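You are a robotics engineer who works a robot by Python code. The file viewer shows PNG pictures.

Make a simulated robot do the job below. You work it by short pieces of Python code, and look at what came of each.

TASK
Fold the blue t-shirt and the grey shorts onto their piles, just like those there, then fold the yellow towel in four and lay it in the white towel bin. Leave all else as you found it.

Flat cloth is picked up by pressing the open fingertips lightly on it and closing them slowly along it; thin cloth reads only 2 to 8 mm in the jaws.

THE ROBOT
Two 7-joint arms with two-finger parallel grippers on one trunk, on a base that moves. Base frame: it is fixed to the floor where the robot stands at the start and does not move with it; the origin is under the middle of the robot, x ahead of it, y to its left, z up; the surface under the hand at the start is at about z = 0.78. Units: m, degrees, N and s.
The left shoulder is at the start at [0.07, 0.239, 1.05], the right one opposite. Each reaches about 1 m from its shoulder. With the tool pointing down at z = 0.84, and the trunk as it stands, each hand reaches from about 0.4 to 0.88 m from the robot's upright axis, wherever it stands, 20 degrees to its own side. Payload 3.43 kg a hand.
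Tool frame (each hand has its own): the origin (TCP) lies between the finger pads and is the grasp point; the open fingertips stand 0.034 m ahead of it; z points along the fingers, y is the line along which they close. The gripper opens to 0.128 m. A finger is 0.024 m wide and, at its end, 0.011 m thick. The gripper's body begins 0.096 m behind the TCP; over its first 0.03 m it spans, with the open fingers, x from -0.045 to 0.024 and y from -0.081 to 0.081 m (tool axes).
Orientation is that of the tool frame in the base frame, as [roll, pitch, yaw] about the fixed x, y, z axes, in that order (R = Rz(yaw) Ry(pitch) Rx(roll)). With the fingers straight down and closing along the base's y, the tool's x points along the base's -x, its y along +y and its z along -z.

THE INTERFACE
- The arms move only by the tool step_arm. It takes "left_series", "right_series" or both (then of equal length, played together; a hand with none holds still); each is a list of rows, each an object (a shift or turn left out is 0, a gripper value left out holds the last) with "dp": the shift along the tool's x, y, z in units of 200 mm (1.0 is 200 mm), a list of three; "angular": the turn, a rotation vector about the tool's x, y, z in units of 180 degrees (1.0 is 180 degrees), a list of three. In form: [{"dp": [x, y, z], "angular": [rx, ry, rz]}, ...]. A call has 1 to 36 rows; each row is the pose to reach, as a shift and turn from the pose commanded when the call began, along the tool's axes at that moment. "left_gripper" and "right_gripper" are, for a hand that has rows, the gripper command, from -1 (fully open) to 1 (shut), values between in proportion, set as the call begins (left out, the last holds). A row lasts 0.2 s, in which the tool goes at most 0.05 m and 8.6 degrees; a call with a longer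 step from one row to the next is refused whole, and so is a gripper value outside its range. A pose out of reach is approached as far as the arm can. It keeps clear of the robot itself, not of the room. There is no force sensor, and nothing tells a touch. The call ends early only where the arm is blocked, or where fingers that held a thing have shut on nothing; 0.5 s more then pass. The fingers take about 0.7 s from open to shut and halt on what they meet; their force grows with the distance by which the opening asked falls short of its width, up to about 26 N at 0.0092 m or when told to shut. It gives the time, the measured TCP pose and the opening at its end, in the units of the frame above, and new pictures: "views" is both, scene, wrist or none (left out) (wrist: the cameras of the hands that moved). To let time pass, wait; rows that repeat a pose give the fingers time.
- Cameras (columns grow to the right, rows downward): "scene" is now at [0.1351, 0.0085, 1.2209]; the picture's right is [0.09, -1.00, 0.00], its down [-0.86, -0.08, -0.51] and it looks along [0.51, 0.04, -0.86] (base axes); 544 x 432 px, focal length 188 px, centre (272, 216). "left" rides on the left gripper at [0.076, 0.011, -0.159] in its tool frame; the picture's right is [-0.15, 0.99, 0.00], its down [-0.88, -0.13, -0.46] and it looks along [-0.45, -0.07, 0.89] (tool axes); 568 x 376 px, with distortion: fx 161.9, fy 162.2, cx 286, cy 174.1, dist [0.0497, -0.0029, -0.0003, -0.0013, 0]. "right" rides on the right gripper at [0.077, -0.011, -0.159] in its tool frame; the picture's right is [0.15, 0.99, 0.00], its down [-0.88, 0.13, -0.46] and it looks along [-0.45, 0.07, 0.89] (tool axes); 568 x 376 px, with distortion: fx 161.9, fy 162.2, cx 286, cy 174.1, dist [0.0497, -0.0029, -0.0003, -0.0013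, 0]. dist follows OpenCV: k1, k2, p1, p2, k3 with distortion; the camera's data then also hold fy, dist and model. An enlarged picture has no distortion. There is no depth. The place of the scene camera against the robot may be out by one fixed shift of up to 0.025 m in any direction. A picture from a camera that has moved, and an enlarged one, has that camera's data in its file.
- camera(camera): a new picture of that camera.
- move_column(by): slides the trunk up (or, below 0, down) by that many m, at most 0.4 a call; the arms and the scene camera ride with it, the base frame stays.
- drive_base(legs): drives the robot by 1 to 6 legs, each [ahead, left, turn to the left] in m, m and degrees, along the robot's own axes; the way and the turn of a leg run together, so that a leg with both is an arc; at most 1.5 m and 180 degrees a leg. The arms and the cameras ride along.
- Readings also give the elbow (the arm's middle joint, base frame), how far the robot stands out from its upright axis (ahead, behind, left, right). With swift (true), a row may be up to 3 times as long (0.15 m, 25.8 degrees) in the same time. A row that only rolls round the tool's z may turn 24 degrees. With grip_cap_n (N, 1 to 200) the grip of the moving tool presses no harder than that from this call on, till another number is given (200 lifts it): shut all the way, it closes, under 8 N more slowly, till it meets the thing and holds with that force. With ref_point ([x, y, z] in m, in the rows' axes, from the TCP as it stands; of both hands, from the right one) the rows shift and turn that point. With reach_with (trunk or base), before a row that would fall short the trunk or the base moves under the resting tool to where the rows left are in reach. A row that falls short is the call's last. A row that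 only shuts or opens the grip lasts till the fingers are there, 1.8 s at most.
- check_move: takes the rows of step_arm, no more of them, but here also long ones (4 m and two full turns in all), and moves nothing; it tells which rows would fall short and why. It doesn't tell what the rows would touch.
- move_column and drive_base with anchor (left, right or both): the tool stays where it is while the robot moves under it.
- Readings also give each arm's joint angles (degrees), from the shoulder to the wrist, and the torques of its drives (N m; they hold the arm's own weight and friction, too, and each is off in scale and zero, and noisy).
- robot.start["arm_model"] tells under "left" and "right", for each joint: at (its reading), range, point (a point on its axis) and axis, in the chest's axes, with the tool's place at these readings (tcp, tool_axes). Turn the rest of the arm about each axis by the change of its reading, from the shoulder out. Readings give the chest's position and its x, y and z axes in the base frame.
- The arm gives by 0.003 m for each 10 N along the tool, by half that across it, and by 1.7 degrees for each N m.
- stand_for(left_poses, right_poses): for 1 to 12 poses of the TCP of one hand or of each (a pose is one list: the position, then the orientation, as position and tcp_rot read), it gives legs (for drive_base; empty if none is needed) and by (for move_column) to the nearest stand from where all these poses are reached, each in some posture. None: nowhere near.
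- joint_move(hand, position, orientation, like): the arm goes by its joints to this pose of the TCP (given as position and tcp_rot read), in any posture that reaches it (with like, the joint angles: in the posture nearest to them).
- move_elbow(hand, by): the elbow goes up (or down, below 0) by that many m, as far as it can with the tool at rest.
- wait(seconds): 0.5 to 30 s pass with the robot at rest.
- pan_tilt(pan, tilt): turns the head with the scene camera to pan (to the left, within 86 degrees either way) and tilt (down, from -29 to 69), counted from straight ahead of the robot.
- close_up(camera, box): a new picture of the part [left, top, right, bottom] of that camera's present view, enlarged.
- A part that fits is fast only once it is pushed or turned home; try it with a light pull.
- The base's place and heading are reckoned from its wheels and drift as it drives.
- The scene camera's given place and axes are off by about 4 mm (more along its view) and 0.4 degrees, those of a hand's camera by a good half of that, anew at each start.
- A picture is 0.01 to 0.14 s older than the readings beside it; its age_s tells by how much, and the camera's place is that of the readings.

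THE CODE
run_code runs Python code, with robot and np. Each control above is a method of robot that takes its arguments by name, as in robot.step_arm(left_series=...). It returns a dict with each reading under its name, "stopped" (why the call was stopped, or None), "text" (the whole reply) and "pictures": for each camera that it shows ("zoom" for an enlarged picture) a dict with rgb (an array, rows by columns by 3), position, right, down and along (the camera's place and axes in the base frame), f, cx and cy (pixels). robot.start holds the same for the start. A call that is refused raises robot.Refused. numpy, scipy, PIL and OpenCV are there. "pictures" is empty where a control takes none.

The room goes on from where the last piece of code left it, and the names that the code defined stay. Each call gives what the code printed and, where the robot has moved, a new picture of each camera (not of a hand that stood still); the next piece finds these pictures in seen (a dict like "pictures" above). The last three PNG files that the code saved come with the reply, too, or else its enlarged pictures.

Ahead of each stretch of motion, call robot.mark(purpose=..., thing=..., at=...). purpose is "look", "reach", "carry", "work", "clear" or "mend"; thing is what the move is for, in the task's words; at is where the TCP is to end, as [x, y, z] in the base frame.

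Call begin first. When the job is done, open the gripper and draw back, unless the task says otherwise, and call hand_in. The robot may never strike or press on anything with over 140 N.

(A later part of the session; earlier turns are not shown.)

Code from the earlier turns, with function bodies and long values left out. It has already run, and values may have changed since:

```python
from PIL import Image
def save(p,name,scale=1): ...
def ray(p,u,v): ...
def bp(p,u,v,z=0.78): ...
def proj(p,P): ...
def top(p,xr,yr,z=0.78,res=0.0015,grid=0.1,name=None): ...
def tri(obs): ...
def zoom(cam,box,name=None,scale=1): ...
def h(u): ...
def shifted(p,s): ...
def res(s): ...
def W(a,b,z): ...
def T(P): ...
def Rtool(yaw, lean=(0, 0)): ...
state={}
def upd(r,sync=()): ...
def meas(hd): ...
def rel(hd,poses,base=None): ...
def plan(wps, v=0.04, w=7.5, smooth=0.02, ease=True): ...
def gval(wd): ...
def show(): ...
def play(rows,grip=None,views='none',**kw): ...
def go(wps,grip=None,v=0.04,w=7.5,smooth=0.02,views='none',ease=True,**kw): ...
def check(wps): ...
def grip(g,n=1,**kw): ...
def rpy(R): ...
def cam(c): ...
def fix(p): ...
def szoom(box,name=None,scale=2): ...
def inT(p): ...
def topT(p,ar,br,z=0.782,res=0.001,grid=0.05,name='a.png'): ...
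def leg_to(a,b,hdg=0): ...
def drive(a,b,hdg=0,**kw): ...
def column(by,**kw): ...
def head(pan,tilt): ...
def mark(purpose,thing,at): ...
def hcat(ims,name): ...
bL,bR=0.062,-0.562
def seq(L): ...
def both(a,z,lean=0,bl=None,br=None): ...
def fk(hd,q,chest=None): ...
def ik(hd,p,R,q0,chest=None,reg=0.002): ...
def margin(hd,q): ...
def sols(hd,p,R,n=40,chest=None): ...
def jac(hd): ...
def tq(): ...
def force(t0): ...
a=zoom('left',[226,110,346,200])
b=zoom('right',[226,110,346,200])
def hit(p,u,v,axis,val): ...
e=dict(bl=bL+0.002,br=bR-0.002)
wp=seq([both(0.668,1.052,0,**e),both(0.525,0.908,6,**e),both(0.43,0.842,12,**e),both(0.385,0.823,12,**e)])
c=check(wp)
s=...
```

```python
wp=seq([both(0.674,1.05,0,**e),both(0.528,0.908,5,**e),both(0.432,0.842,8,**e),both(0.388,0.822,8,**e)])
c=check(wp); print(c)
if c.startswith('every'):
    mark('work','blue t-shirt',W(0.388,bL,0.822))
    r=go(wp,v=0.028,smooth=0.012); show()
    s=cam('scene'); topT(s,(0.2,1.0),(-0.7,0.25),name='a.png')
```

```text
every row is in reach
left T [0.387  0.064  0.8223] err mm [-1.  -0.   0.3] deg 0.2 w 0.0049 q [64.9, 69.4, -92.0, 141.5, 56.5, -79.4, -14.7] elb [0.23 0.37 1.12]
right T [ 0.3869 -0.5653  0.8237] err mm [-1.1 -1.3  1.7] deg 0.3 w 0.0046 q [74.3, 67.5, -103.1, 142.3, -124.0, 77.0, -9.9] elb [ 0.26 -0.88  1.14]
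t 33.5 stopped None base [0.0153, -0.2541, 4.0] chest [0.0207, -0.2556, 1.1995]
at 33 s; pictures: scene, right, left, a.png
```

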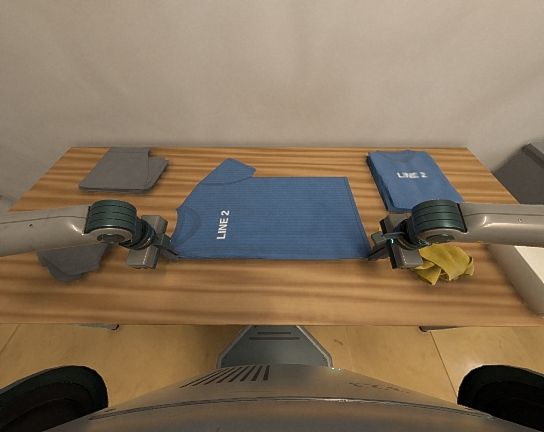

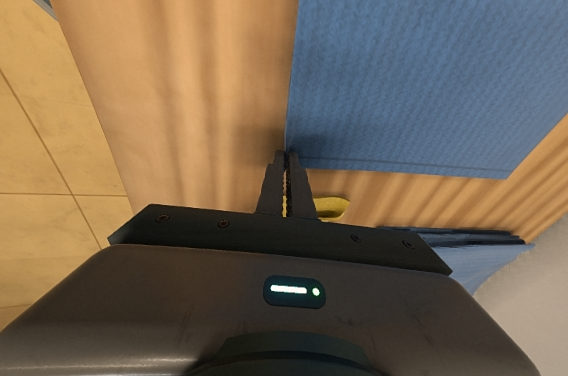

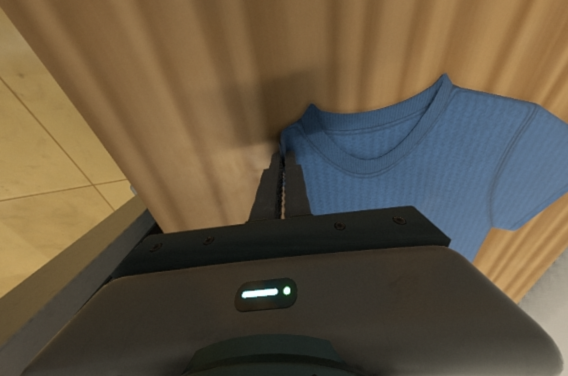

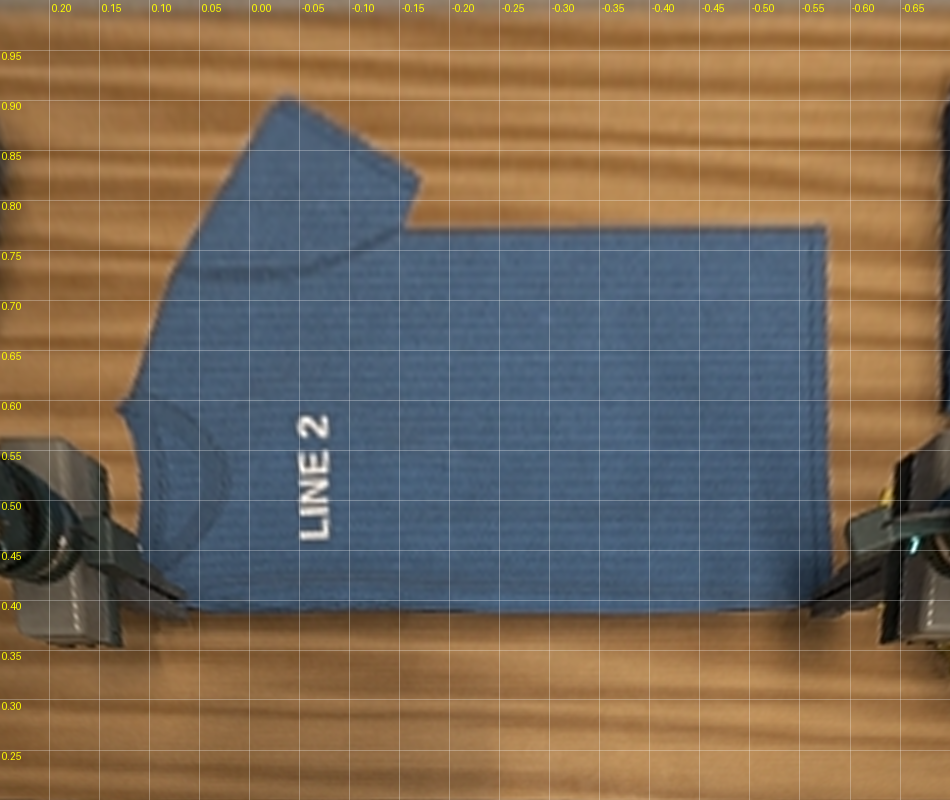

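```python
mark('reach','blue t-shirt',W(0.654,bL,0.83))
rows=plan(seq([both(0.386,0.827,8,**e),both(0.386,0.865,6),both(0.45,0.885,3),both(0.62,0.875),both(0.654,0.832)]),v=[0.005,0.03,0.04,0.04,0.03],ease=False)
r=play(rows,grip={'left':0.052,'right':0.052}); show()
s=szoom([150,140,400,290]); topT(s,(0.3,0.95),(-0.65,0.2),res=0.0008,name='a.png')
pr=cam('right'); pl=cam('left')
hcat([topT(pl,(0.33,0.93),(-0.2,0.2),res=0.0008,name=None),topT(pr,(0.33,0.93),(-0.7,-0.3),res=0.0008,name=None)],'b.png')
```

```text
left T [0.654  0.0605 0.8317] err mm [-0.  -1.5 -0.3] deg 0.3 w 0.0517 q [75.3, 45.4, -86.4, 88.5, 79.7, -82.4, -46.9] elb [0.38 0.27 1.12]
right T [ 0.6539 -0.5632  0.833 ] err mm [-0.1 -1.2  1. ] deg 0.2 w 0.0524 q [82.2, 44.8, -97.4, 89.2, -95.8, 76.8, -44.3] elb [ 0.4  -0.77  1.15]
t 37.1 stopped None base [0.0153, -0.2541, 4.0] chest [0.023, -0.2555, 1.1988]
at 37 s; pictures: scene, right, left, a.png, b.png
```

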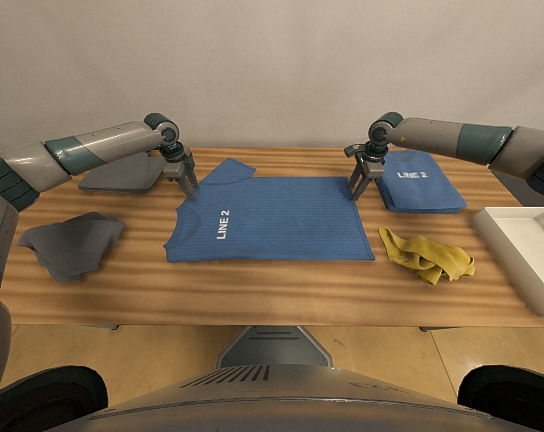

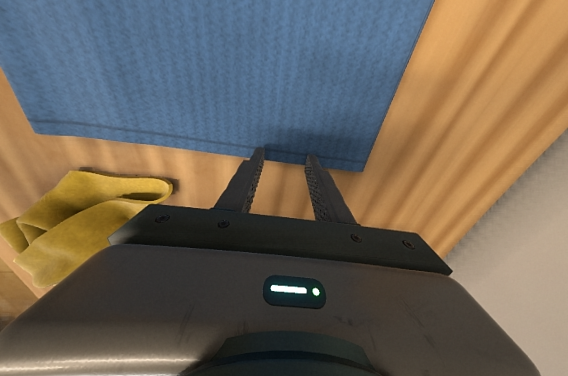

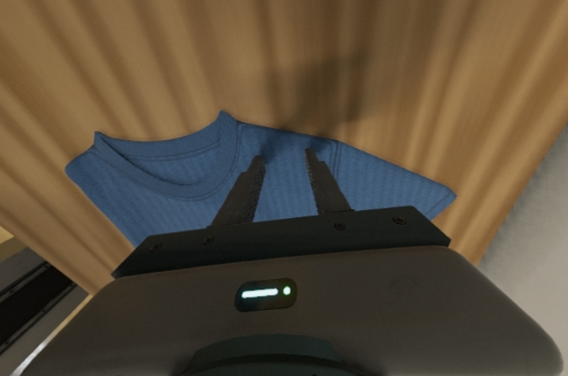

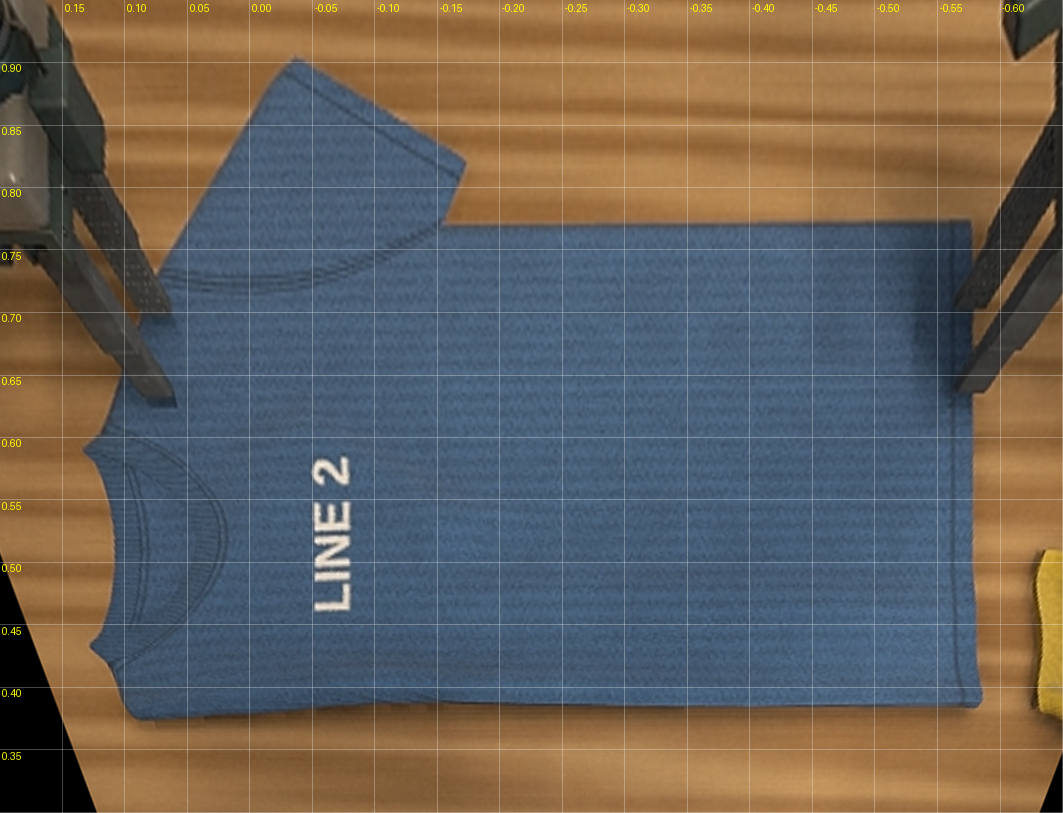

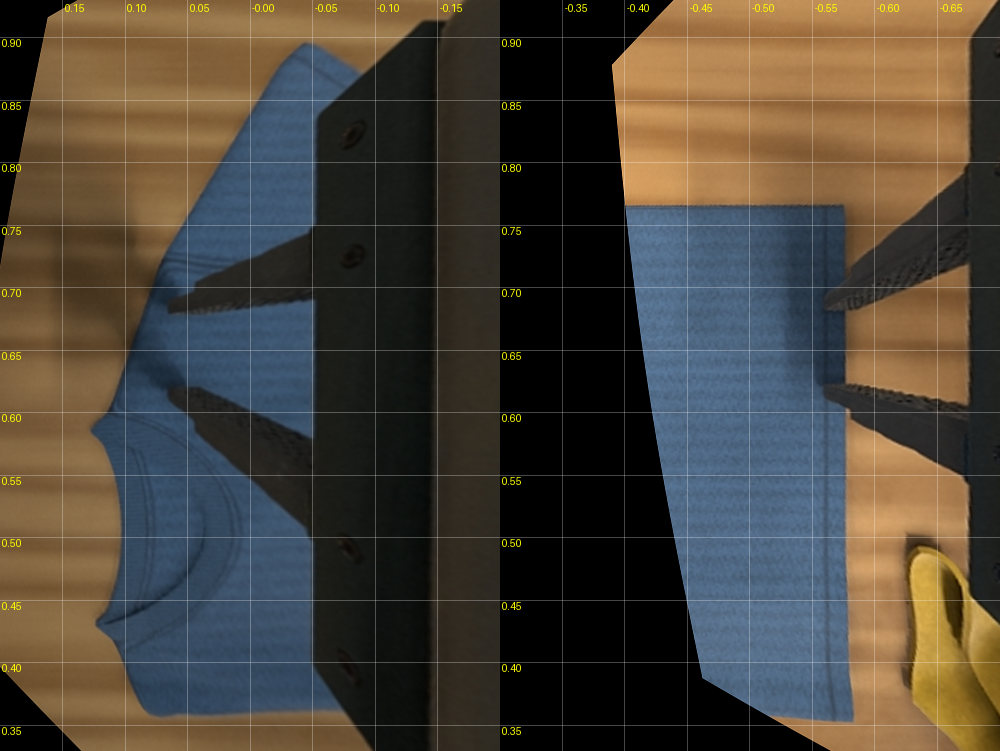

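```python
bL,bR=0.066,-0.557
def both2(a,z,lean=0,sp=0.0,da=0.004):
    return {'left':(W(a-da,bL+sp,z),Rtool(90,(lean,0))),'right':(W(a+da,bR-sp,z),Rtool(90,(lean,0)))}
up=seq([both2(0.632,0.842),both2(0.39,1.062,-10,0.002),both2(0.368,1.064,-10,0.002)])
dn=seq([both2(0.375,1.047,-10,0.002),both2(0.512,0.914,-12,0.002),both2(0.605,0.845,-15,0.002),both2(0.646,0.826,-15,0.002)])
c=check({hd:up[hd]+dn[hd] for hd in up}); print(c)
mark('work','blue t-shirt',W(0.647,bL,0.816))
r=go(seq([both2(0.651,0.822),both2(0.651,0.814)]),v=[0.012,0.008],smooth=0,ease=False); show()
r=grip({'left':0.0,'right':0.0},grip_cap_n=7.5); show()
ok=min(state['left_width'],state['right_width'])>0.003
s=cam('scene'); topT(s,(0.2,1.0),(-0.7,0.25),name='a.png')
if ok and c.startswith('every'):
    mark('work','blue t-shirt',W(0.364,bL,1.064))
    r=go(up,grip={'left':0,'right':0},v=[0.02,0.03,0.02],grip_cap_n=200,smooth=0.012); show()
```

```text
every row is in reach
left T [0.6466 0.0644 0.8165] err mm [-0.4 -1.6  2.5] deg 0.3 w 0.0515 q [73.7, 46.1, -86.6, 89.1, 78.7, -81.0, -46.8] elb [0.38 0.27 1.11]
right T [ 0.6547 -0.558   0.8171] err mm [-0.3 -1.   3.1] deg 0.3 w 0.0524 q [80.8, 43.9, -97.7, 88.2, -96.7, 75.4, -44.1] elb [ 0.4  -0.77  1.14]
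t 38.1 stopped None base [0.0153, -0.2541, 4.0] chest [0.0222, -0.2557, 1.199]
left T [0.647  0.0642 0.8165] err mm [ 0.  -1.8  2.5] deg 0.3 w 0.0036 q [73.7, 45.8, -86.5, 88.6, 79.0, -81.4, -47.1] elb [0.38 0.27 1.11]
right T [ 0.6548 -0.5577  0.8172] err mm [-0.2 -0.7  3.2] deg 0.5 w 0.0039 q [80.7, 43.9, -97.5, 88.1, -96.6, 75.3, -44.2] elb [ 0.4  -0.77  1.14]
t 42.1 stopped None base [0.0153, -0.2541, 4.0] chest [0.022, -0.2555, 1.1988]
left T [0.3636 0.068  1.0646] err mm [-0.4 -0.   0.6] deg 0.4 w 0.0034 q [94.3, 67.5, -75.2, 136.5, 114.4, -104.4, -17.4] elb [0.26 0.37 1.22]
right T [ 0.3715 -0.56    1.0655] err mm [-0.5 -1.   1.5] deg 0.2 w 0.0037 q [104.7, 64.9, -87.8, 136.0, -65.0, 98.9, -16.3] elb [ 0.28 -0.87  1.25]
t 45.7 stopped None base [0.0153, -0.2541, 4.0] chest [0.0208, -0.2556, 1.1995]
at 46 s; pictures: scene, right, left, a.png
```

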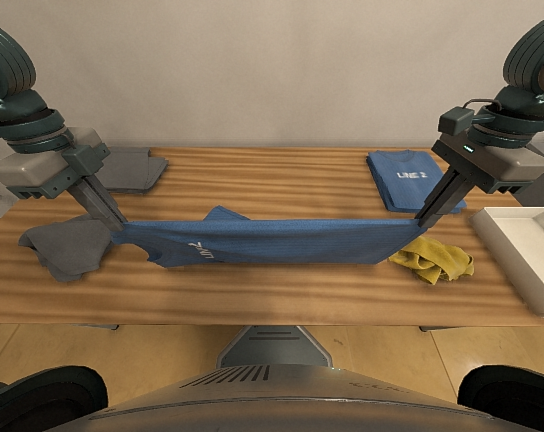

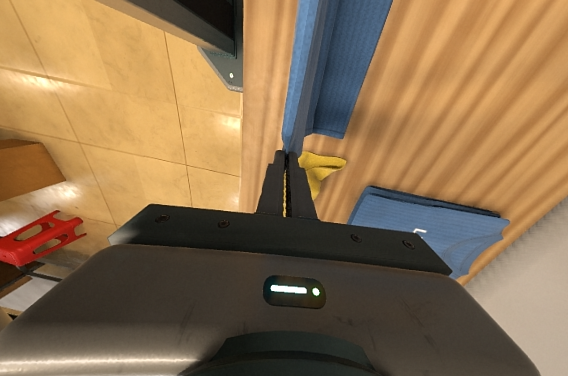

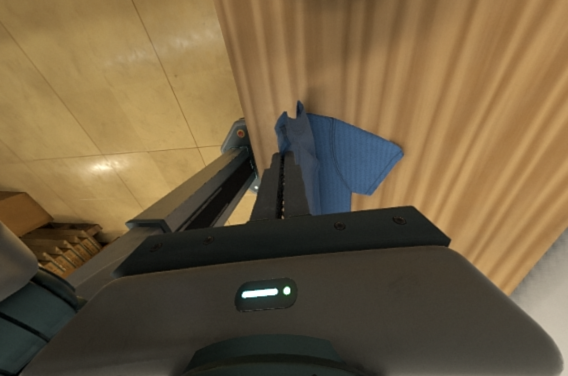

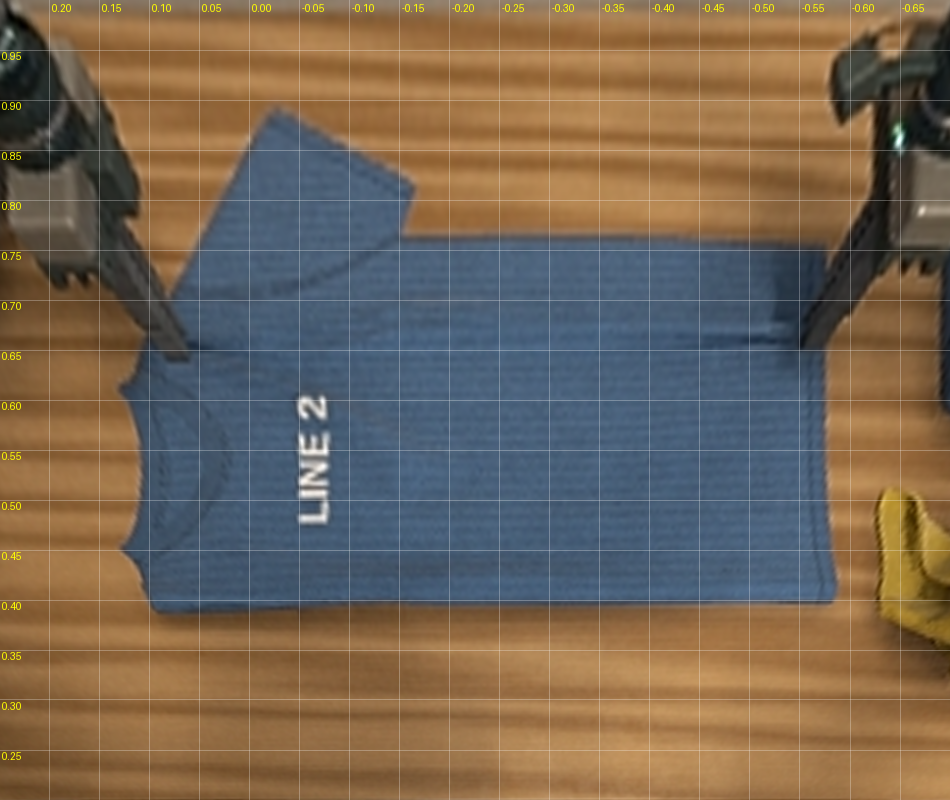

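```python
a=zoom('left',[250,80,430,220],'a.png',2)
pr=cam('right'); pl=cam('left')
hcat([topT(pl,(0.25,0.75),(-0.25,0.2),res=0.0008,name=None),topT(pr,(0.25,0.75),(-0.7,-0.15),res=0.0008,name=None)],'b.png')
```

```text
at 47 s; pictures: a.png, b.png
```

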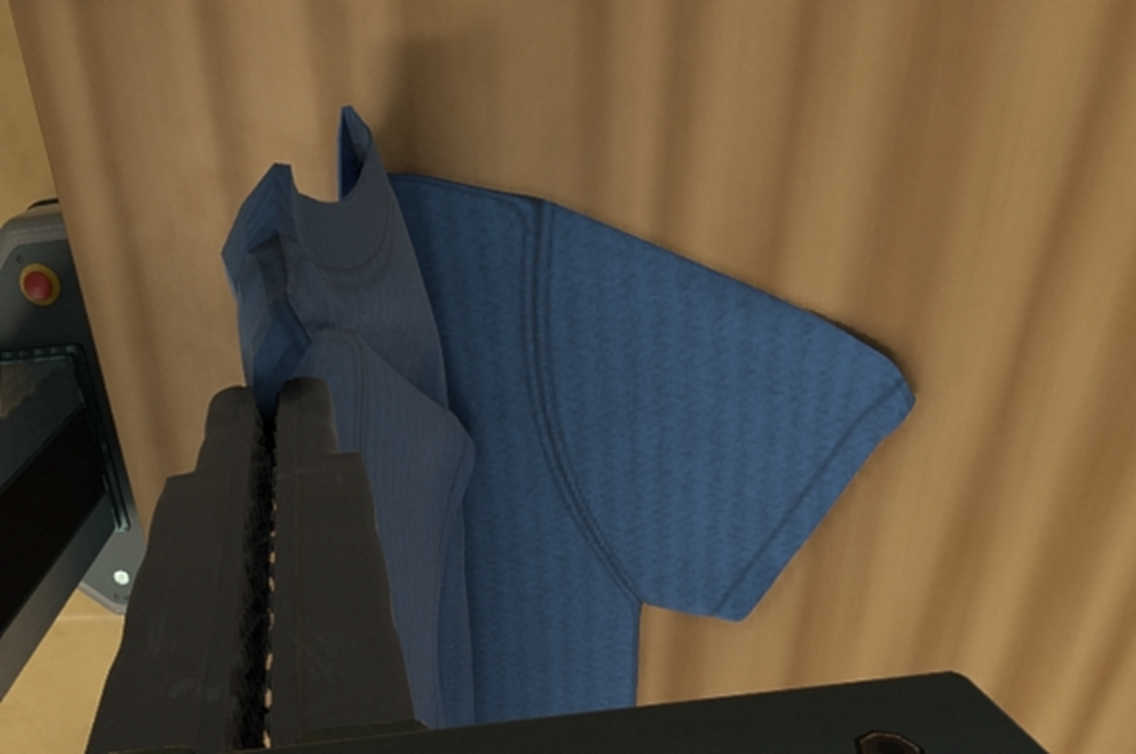

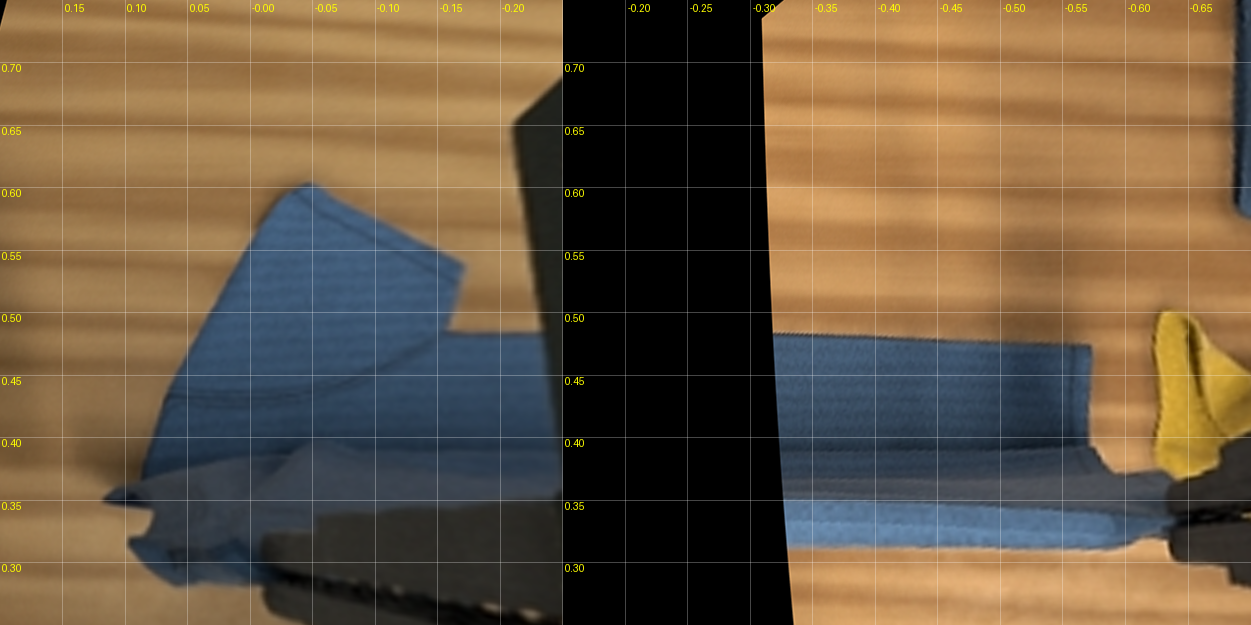

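```python
dn=seq([both2(0.378,1.053,-10,0.002,0.003),both2(0.510,0.916,-12,0.002,0),both2(0.603,0.846,-15,0.002,-0.002),both2(0.644,0.826,-15,0.002,-0.003)])
mark('work','blue t-shirt',W(0.647,bL,0.826))
r=go(dn,v=0.028,smooth=0.012); show()
s=szoom([150,140,400,290]); topT(s,(0.3,0.8),(-0.65,0.2),z=0.786,res=0.0008,name='a.png')
```

```text
left T [0.6463 0.0665 0.826 ] err mm [-0.7 -1.5  0. ] deg 0.3 w 0.0036 q [75.9, 39.3, -87.2, 74.0, 89.7, -93.2, -55.7] elb [0.41 0.23 1.12]
right T [ 0.6406 -0.5599  0.8273] err mm [-0.4 -0.9  1.3] deg 0.3 w 0.0037 q [81.1, 39.2, -96.7, 76.9, -84.9, 87.8, -52.4] elb [ 0.42 -0.74  1.14]
t 50.8 stopped None base [0.0153, -0.2541, 4.0] chest [0.0235, -0.2555, 1.1982]
at 51 s; pictures: scene, right, left, a.png
```

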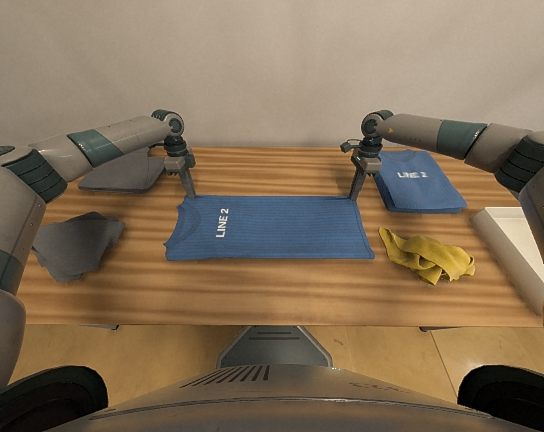

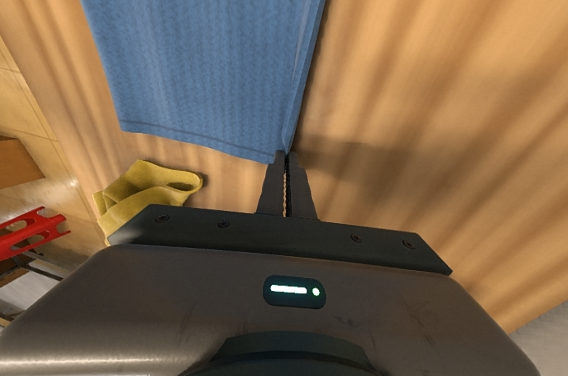

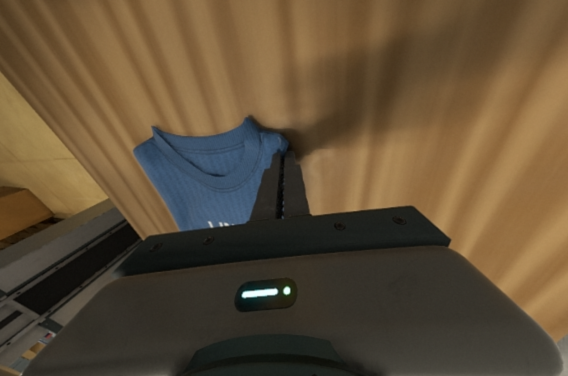

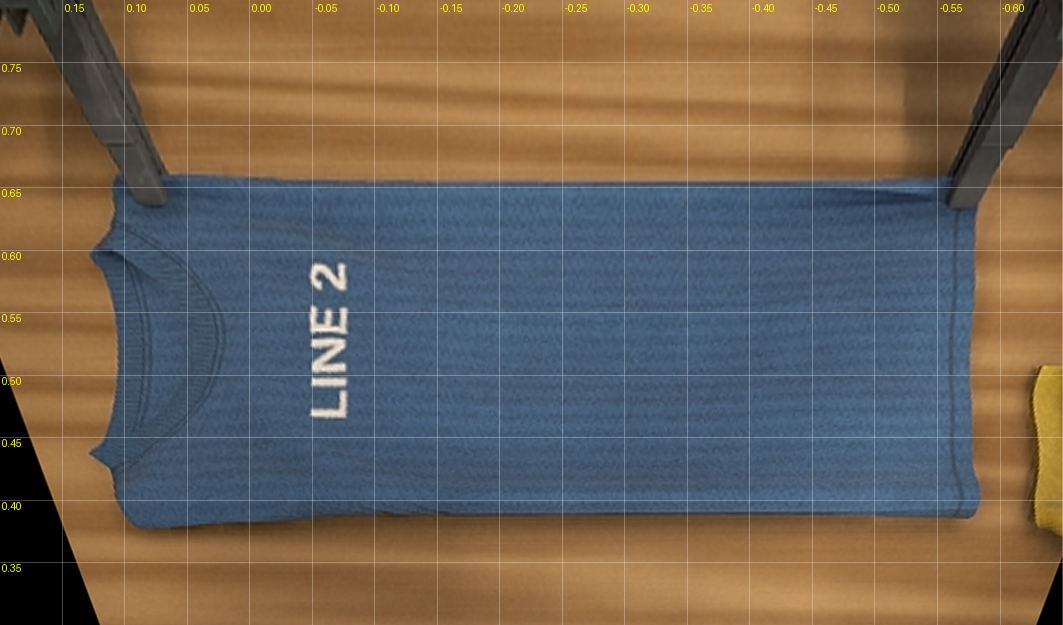

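```python
def pair(a,b,z,yaw,half,lean=0,yl=None):
    # two hands on a line; yaw: heading from right hand to left hand (90 = side by side); lean: fingertips swing along yaw-90
    d=np.array([np.cos(np.radians(yaw)),np.sin(np.radians(yaw))]); n=np.array([d[1],-d[0]])
    R=Rtool(yaw,tuple(n*lean))
    return {'left':(W(a+d[0]*half,b+d[1]*half,z),R),'right':(W(a-d[0]*half,b-d[1]*half,z),R)}
rel1=[both2(0.645,0.832,-15,0.002,-0.003),both2(0.648,0.875,-10,0.002,-0.003)]
app=[pair(0.516,-0.225,0.872,180,0.111),pair(0.516,-0.225,0.836,180,0.111)]
lift=[pair(0.516,-0.225,0.816,180,0.111),pair(0.516,-0.225,1.17,180,0.112),pair(0.62,-0.254,1.225,135,0.112,15),pair(0.75,-0.254,1.225,90,0.112,35),pair(0.885,-0.254,1.19,90,0.112,35),pair(0.56,-0.254,0.865,90,0.112,35)]
print(check(seq(rel1+app+lift)))
```

```text
every row is in reach
at 51 s; pictures: scene
```

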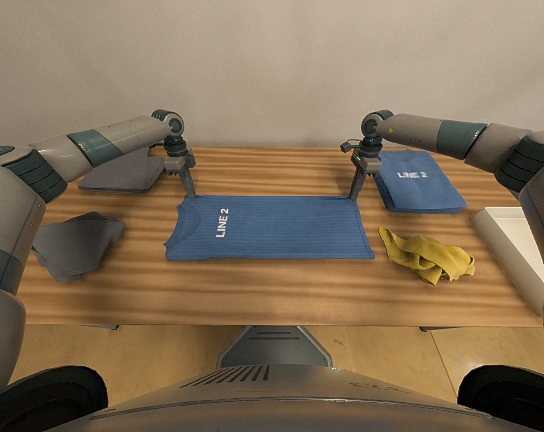

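```python
mark('reach','blue t-shirt',W(0.405,-0.225,0.836))
r=go(seq(rel1+app),grip={'left':0.06,'right':0.06},v=[0.006,0.03,0.045,0.025],ease=False); show()
s=szoom([150,140,400,290]); topT(s,(0.3,0.8),(-0.65,0.2),z=0.786,res=0.0008,name='a.png')
pr=cam('right'); pl=cam('left')
hcat([topT(pl,(0.25,0.75),(-0.65,0.2),z=0.786,res=0.0012,name=None),topT(pr,(0.25,0.75),(-0.65,0.2),z=0.786,res=0.0012,name=None)],'b.png')
```

```text
left T [ 0.4035 -0.2251  0.8362] err mm [-1.5 -0.1  0.2] deg 0.1 w 0.0597 q [69.4, 21.0, -90.3, 126.9, 69.8, -95.4, 104.7] elb [0.46 0.11 1.05]
right T [ 0.6263 -0.2257  0.838 ] err mm [-0.7 -0.7  2. ] deg 0.3 w 0.0604 q [82.4, 9.7, -97.6, 81.6, -96.3, 79.9, -106.8] elb [ 0.49 -0.53  1.14]
t 54.8 stopped None base [0.0153, -0.2541, 4.0] chest [0.0228, -0.2552, 1.199]
at 55 s; pictures: scene, right, left, a.png, b.png
```

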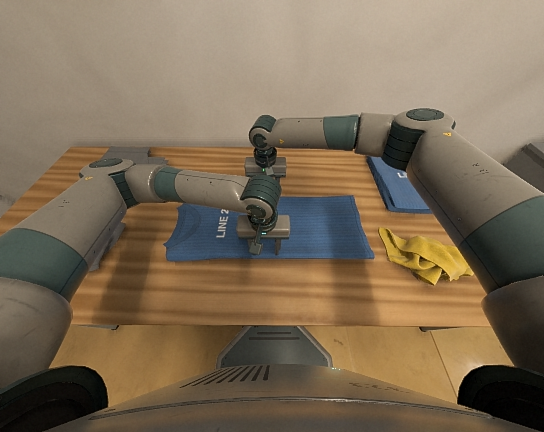

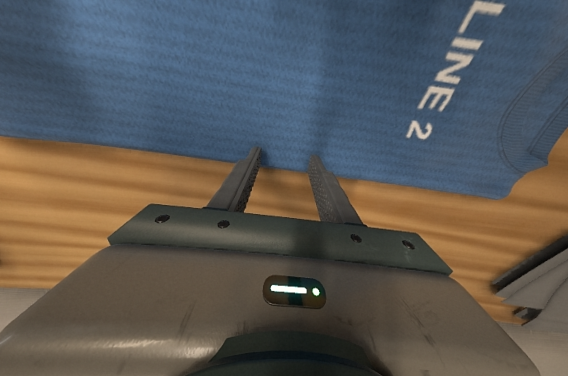

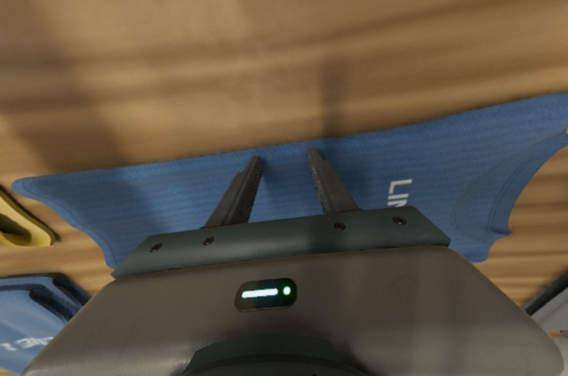

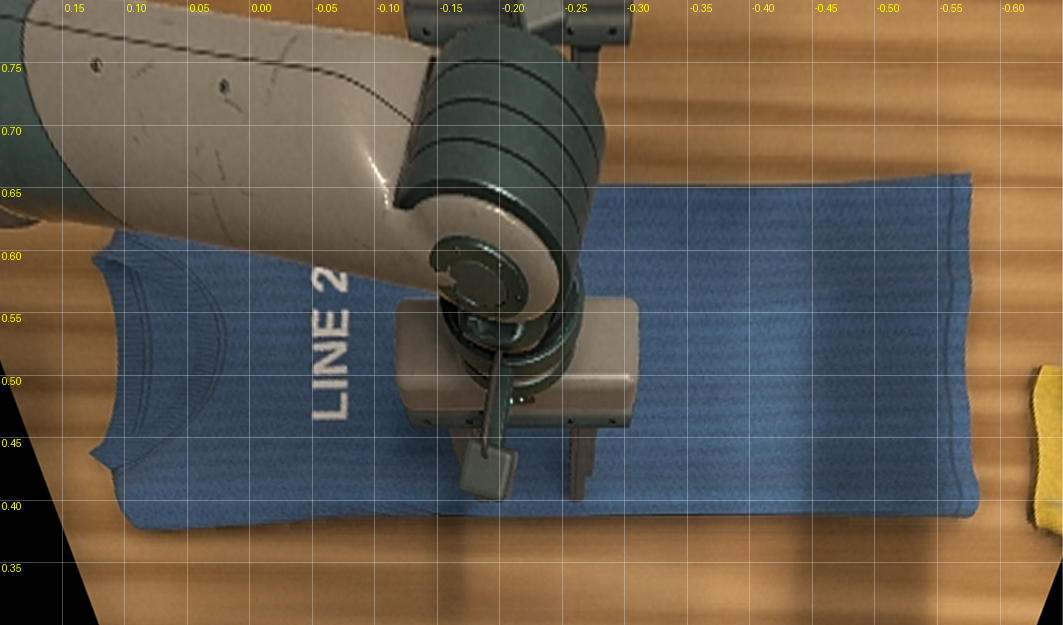

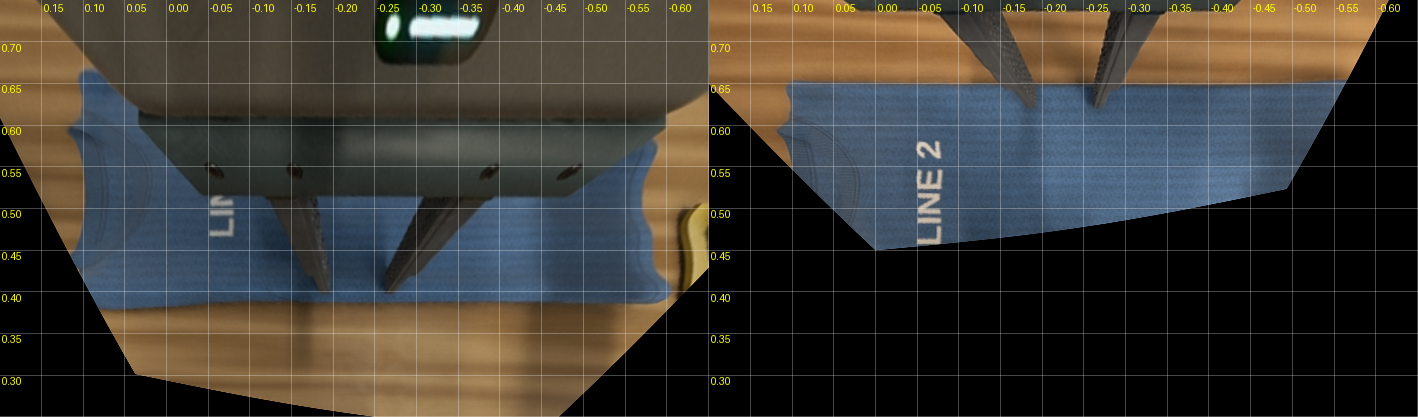

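```python
mark('work','blue t-shirt',W(0.41,-0.229,0.818))
r=go(seq([pair(0.5175,-0.229,0.826,180,0.107),pair(0.5175,-0.229,0.8155,180,0.107)]),v=[0.012,0.008],smooth=0,ease=False); show()
r=grip({'left':0.0,'right':0.0},grip_cap_n=7.5); show()
a=zoom('left',[226,110,346,200]); b=zoom('right',[226,110,346,200])
hcat([Image.fromarray(a['rgb']),Image.fromarray(b['rgb'])],'a.png')
```

```text
left T [ 0.4082 -0.2295  0.8189] err mm [-2.3 -0.5  3.4] deg 0.2 w 0.0597 q [68.0, 20.7, -91.3, 124.5, 67.8, -94.2, 102.9] elb [0.45 0.11 1.04]
right T [ 0.6237 -0.2297  0.8191] err mm [-0.8 -0.7  3.6] deg 0.3 w 0.0604 q [80.9, 9.9, -98.5, 81.4, -97.6, 78.5, -106.8] elb [ 0.49 -0.54  1.13]
t 55.8 stopped None base [0.0153, -0.2541, 4.0] chest [0.0215, -0.2552, 1.1993]
left T [ 0.4088 -0.2299  0.8189] err mm [-1.7 -0.9  3.4] deg 0.5 w 0.0133 q [67.9, 20.7, -91.1, 124.4, 67.9, -94.1, 102.5] elb [0.45 0.11 1.04]
right T [ 0.6237 -0.2294  0.8197] err mm [-0.8 -0.4  4.2] deg 0.4 w 0.01 q [81.0, 10.0, -98.5, 81.7, -97.8, 78.5, -106.4] elb [ 0.49 -0.54  1.13]
t 60.9 stopped None base [0.0153, -0.2541, 4.0] chest [0.0216, -0.2553, 1.199]
at 61 s; pictures: scene, right, left, a.png
```

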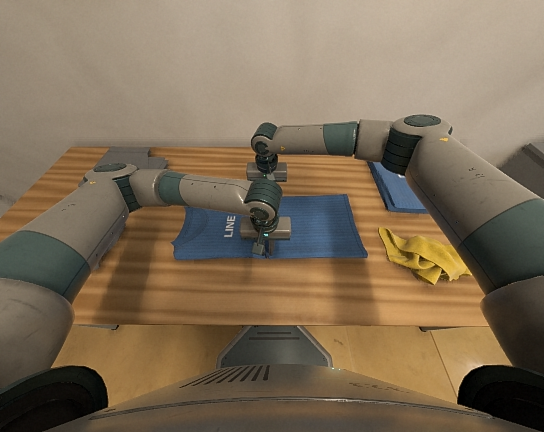

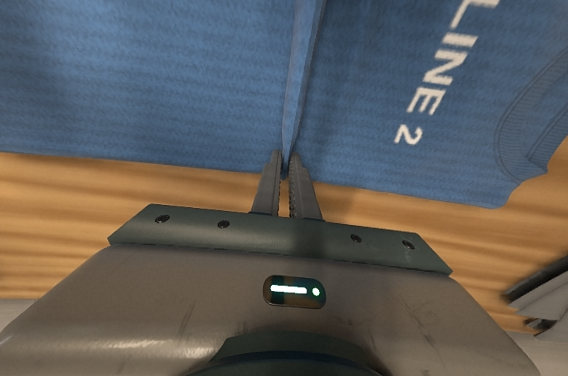

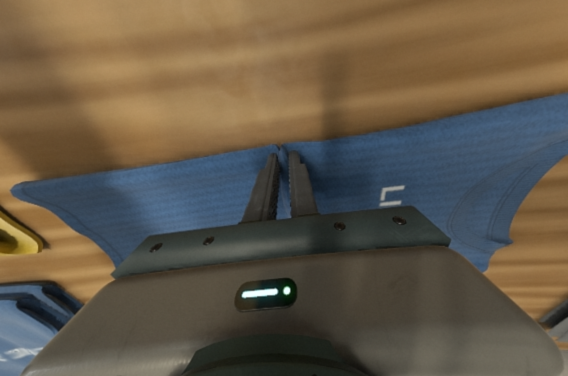

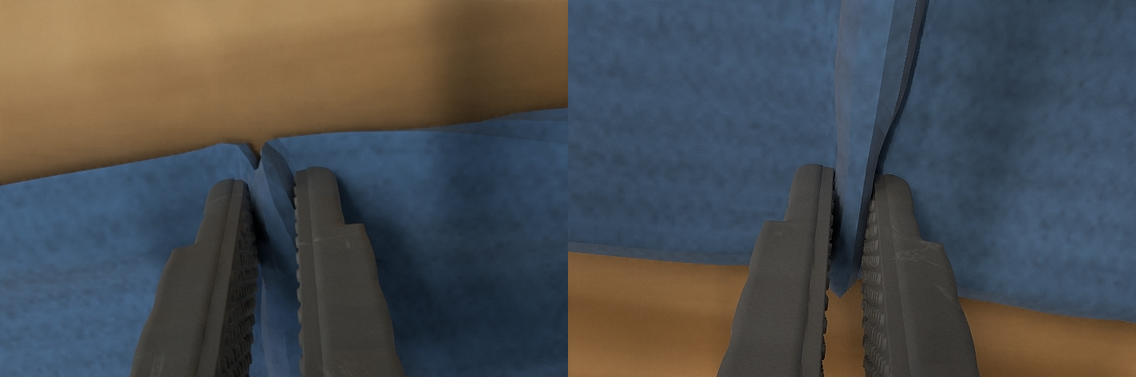

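```python
mark('carry','blue t-shirt',W(0.70,-0.146,1.23))
L=[pair(0.5175,-0.229,0.85,180,0.107),pair(0.5175,-0.229,1.15,180,0.108),pair(0.54,-0.235,1.21,170,0.108,3),pair(0.62,-0.254,1.228,130,0.108,15),pair(0.70,-0.254,1.228,90,0.108,30)]
r=go(seq(L),grip={'left':0,'right':0},v=[0.015,0.035,0.03,0.03,0.03],w=6,grip_cap_n=200); show()
s=szoom([170,40,370,300],'a.png')
```

```text
left T [ 0.6978 -0.1472  1.2284] err mm [-2.2 -1.2  0.4] deg 0.3 w 0.0078 q [114.9, 27.3, -89.5, 94.7, 85.1, -88.1, -22.7] elb [0.43 0.15 1.37]
right T [ 0.6993 -0.3631  1.2295] err mm [-0.7 -1.1  1.5] deg 0.3 w 0.0077 q [114.8, 27.1, -89.2, 94.2, -94.9, 88.8, -23.1] elb [ 0.43 -0.66  1.36]
t 68.4 stopped None base [0.0153, -0.2541, 4.0] chest [0.023, -0.2555, 1.1984]
at 69 s; pictures: scene, right, left, a.png
```

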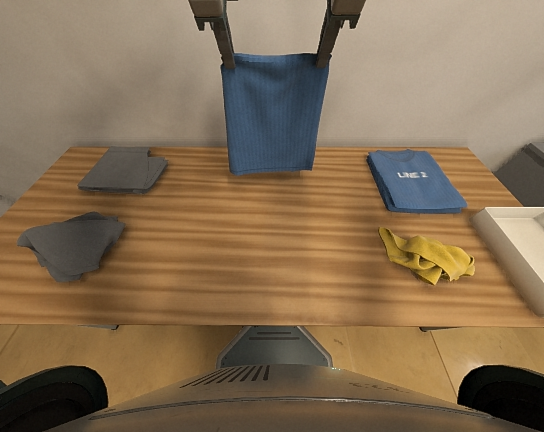

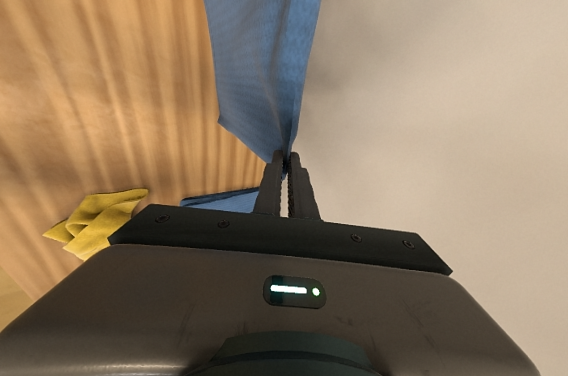

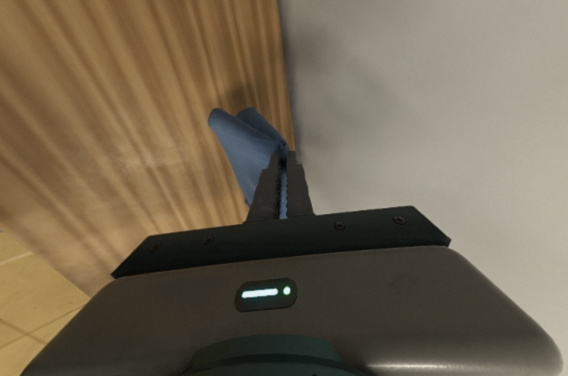

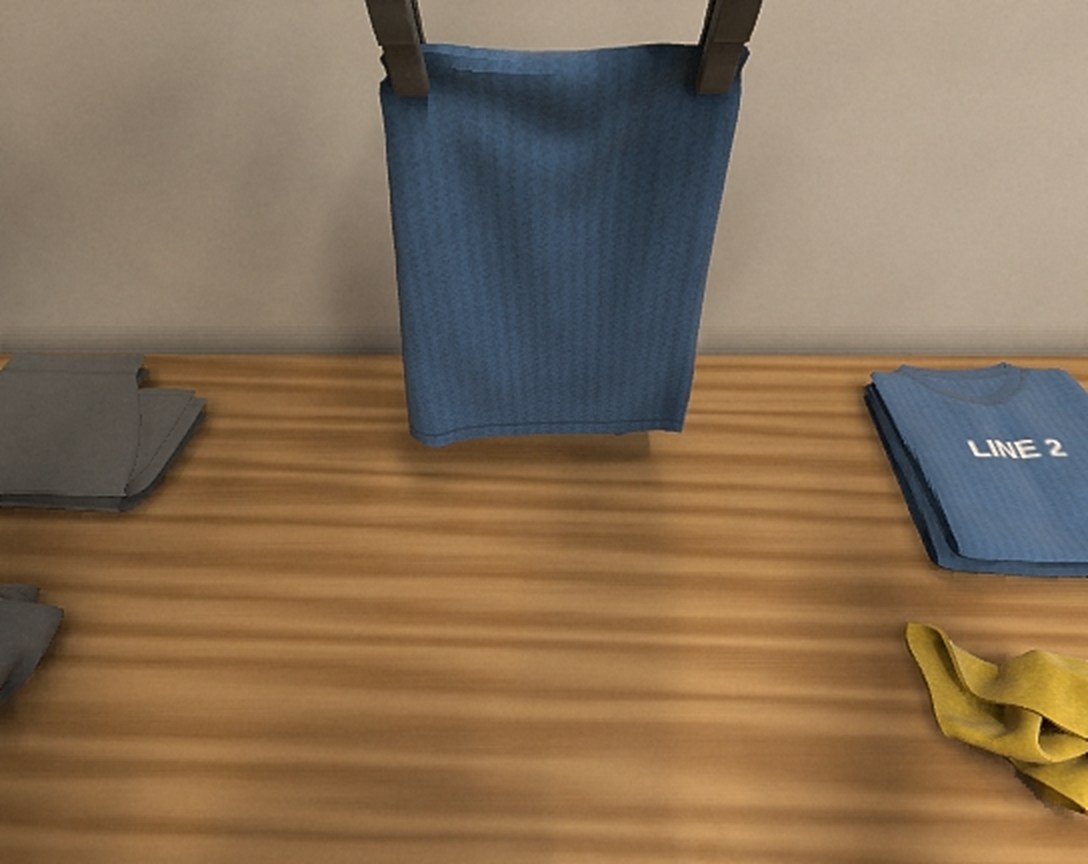

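```python
mark('carry','blue t-shirt',W(0.70,-0.72,1.228))
r=drive(0,-0.828); show()
s=szoom([170,40,370,300],'a.png')
a=zoom('left',[190,85,330,215],'b.png',2)
b=zoom('right',[180,0,360,180],'c.png',2)
```

```text
left T [ 0.696  -0.7218  1.2282] err mm [0. 0. 0.] deg 0.0 w 0.0078 q [114.9, 27.0, -89.6, 94.5, 85.1, -88.3, -22.8] elb [ 0.43 -0.42  1.37]
right T [ 0.6949 -0.9368  1.2292] err mm [0. 0. 0.] deg 0.0 w 0.0077 q [114.8, 27.1, -89.2, 94.3, -94.9, 88.9, -23.0] elb [ 0.43 -1.23  1.36]
t 72.6 stopped None base [0.0544, -0.8233, 3.1] chest [0.0562, -0.8229, 1.1984]
at 73 s; pictures: scene, right, left, a.png, b.png, c.png
```

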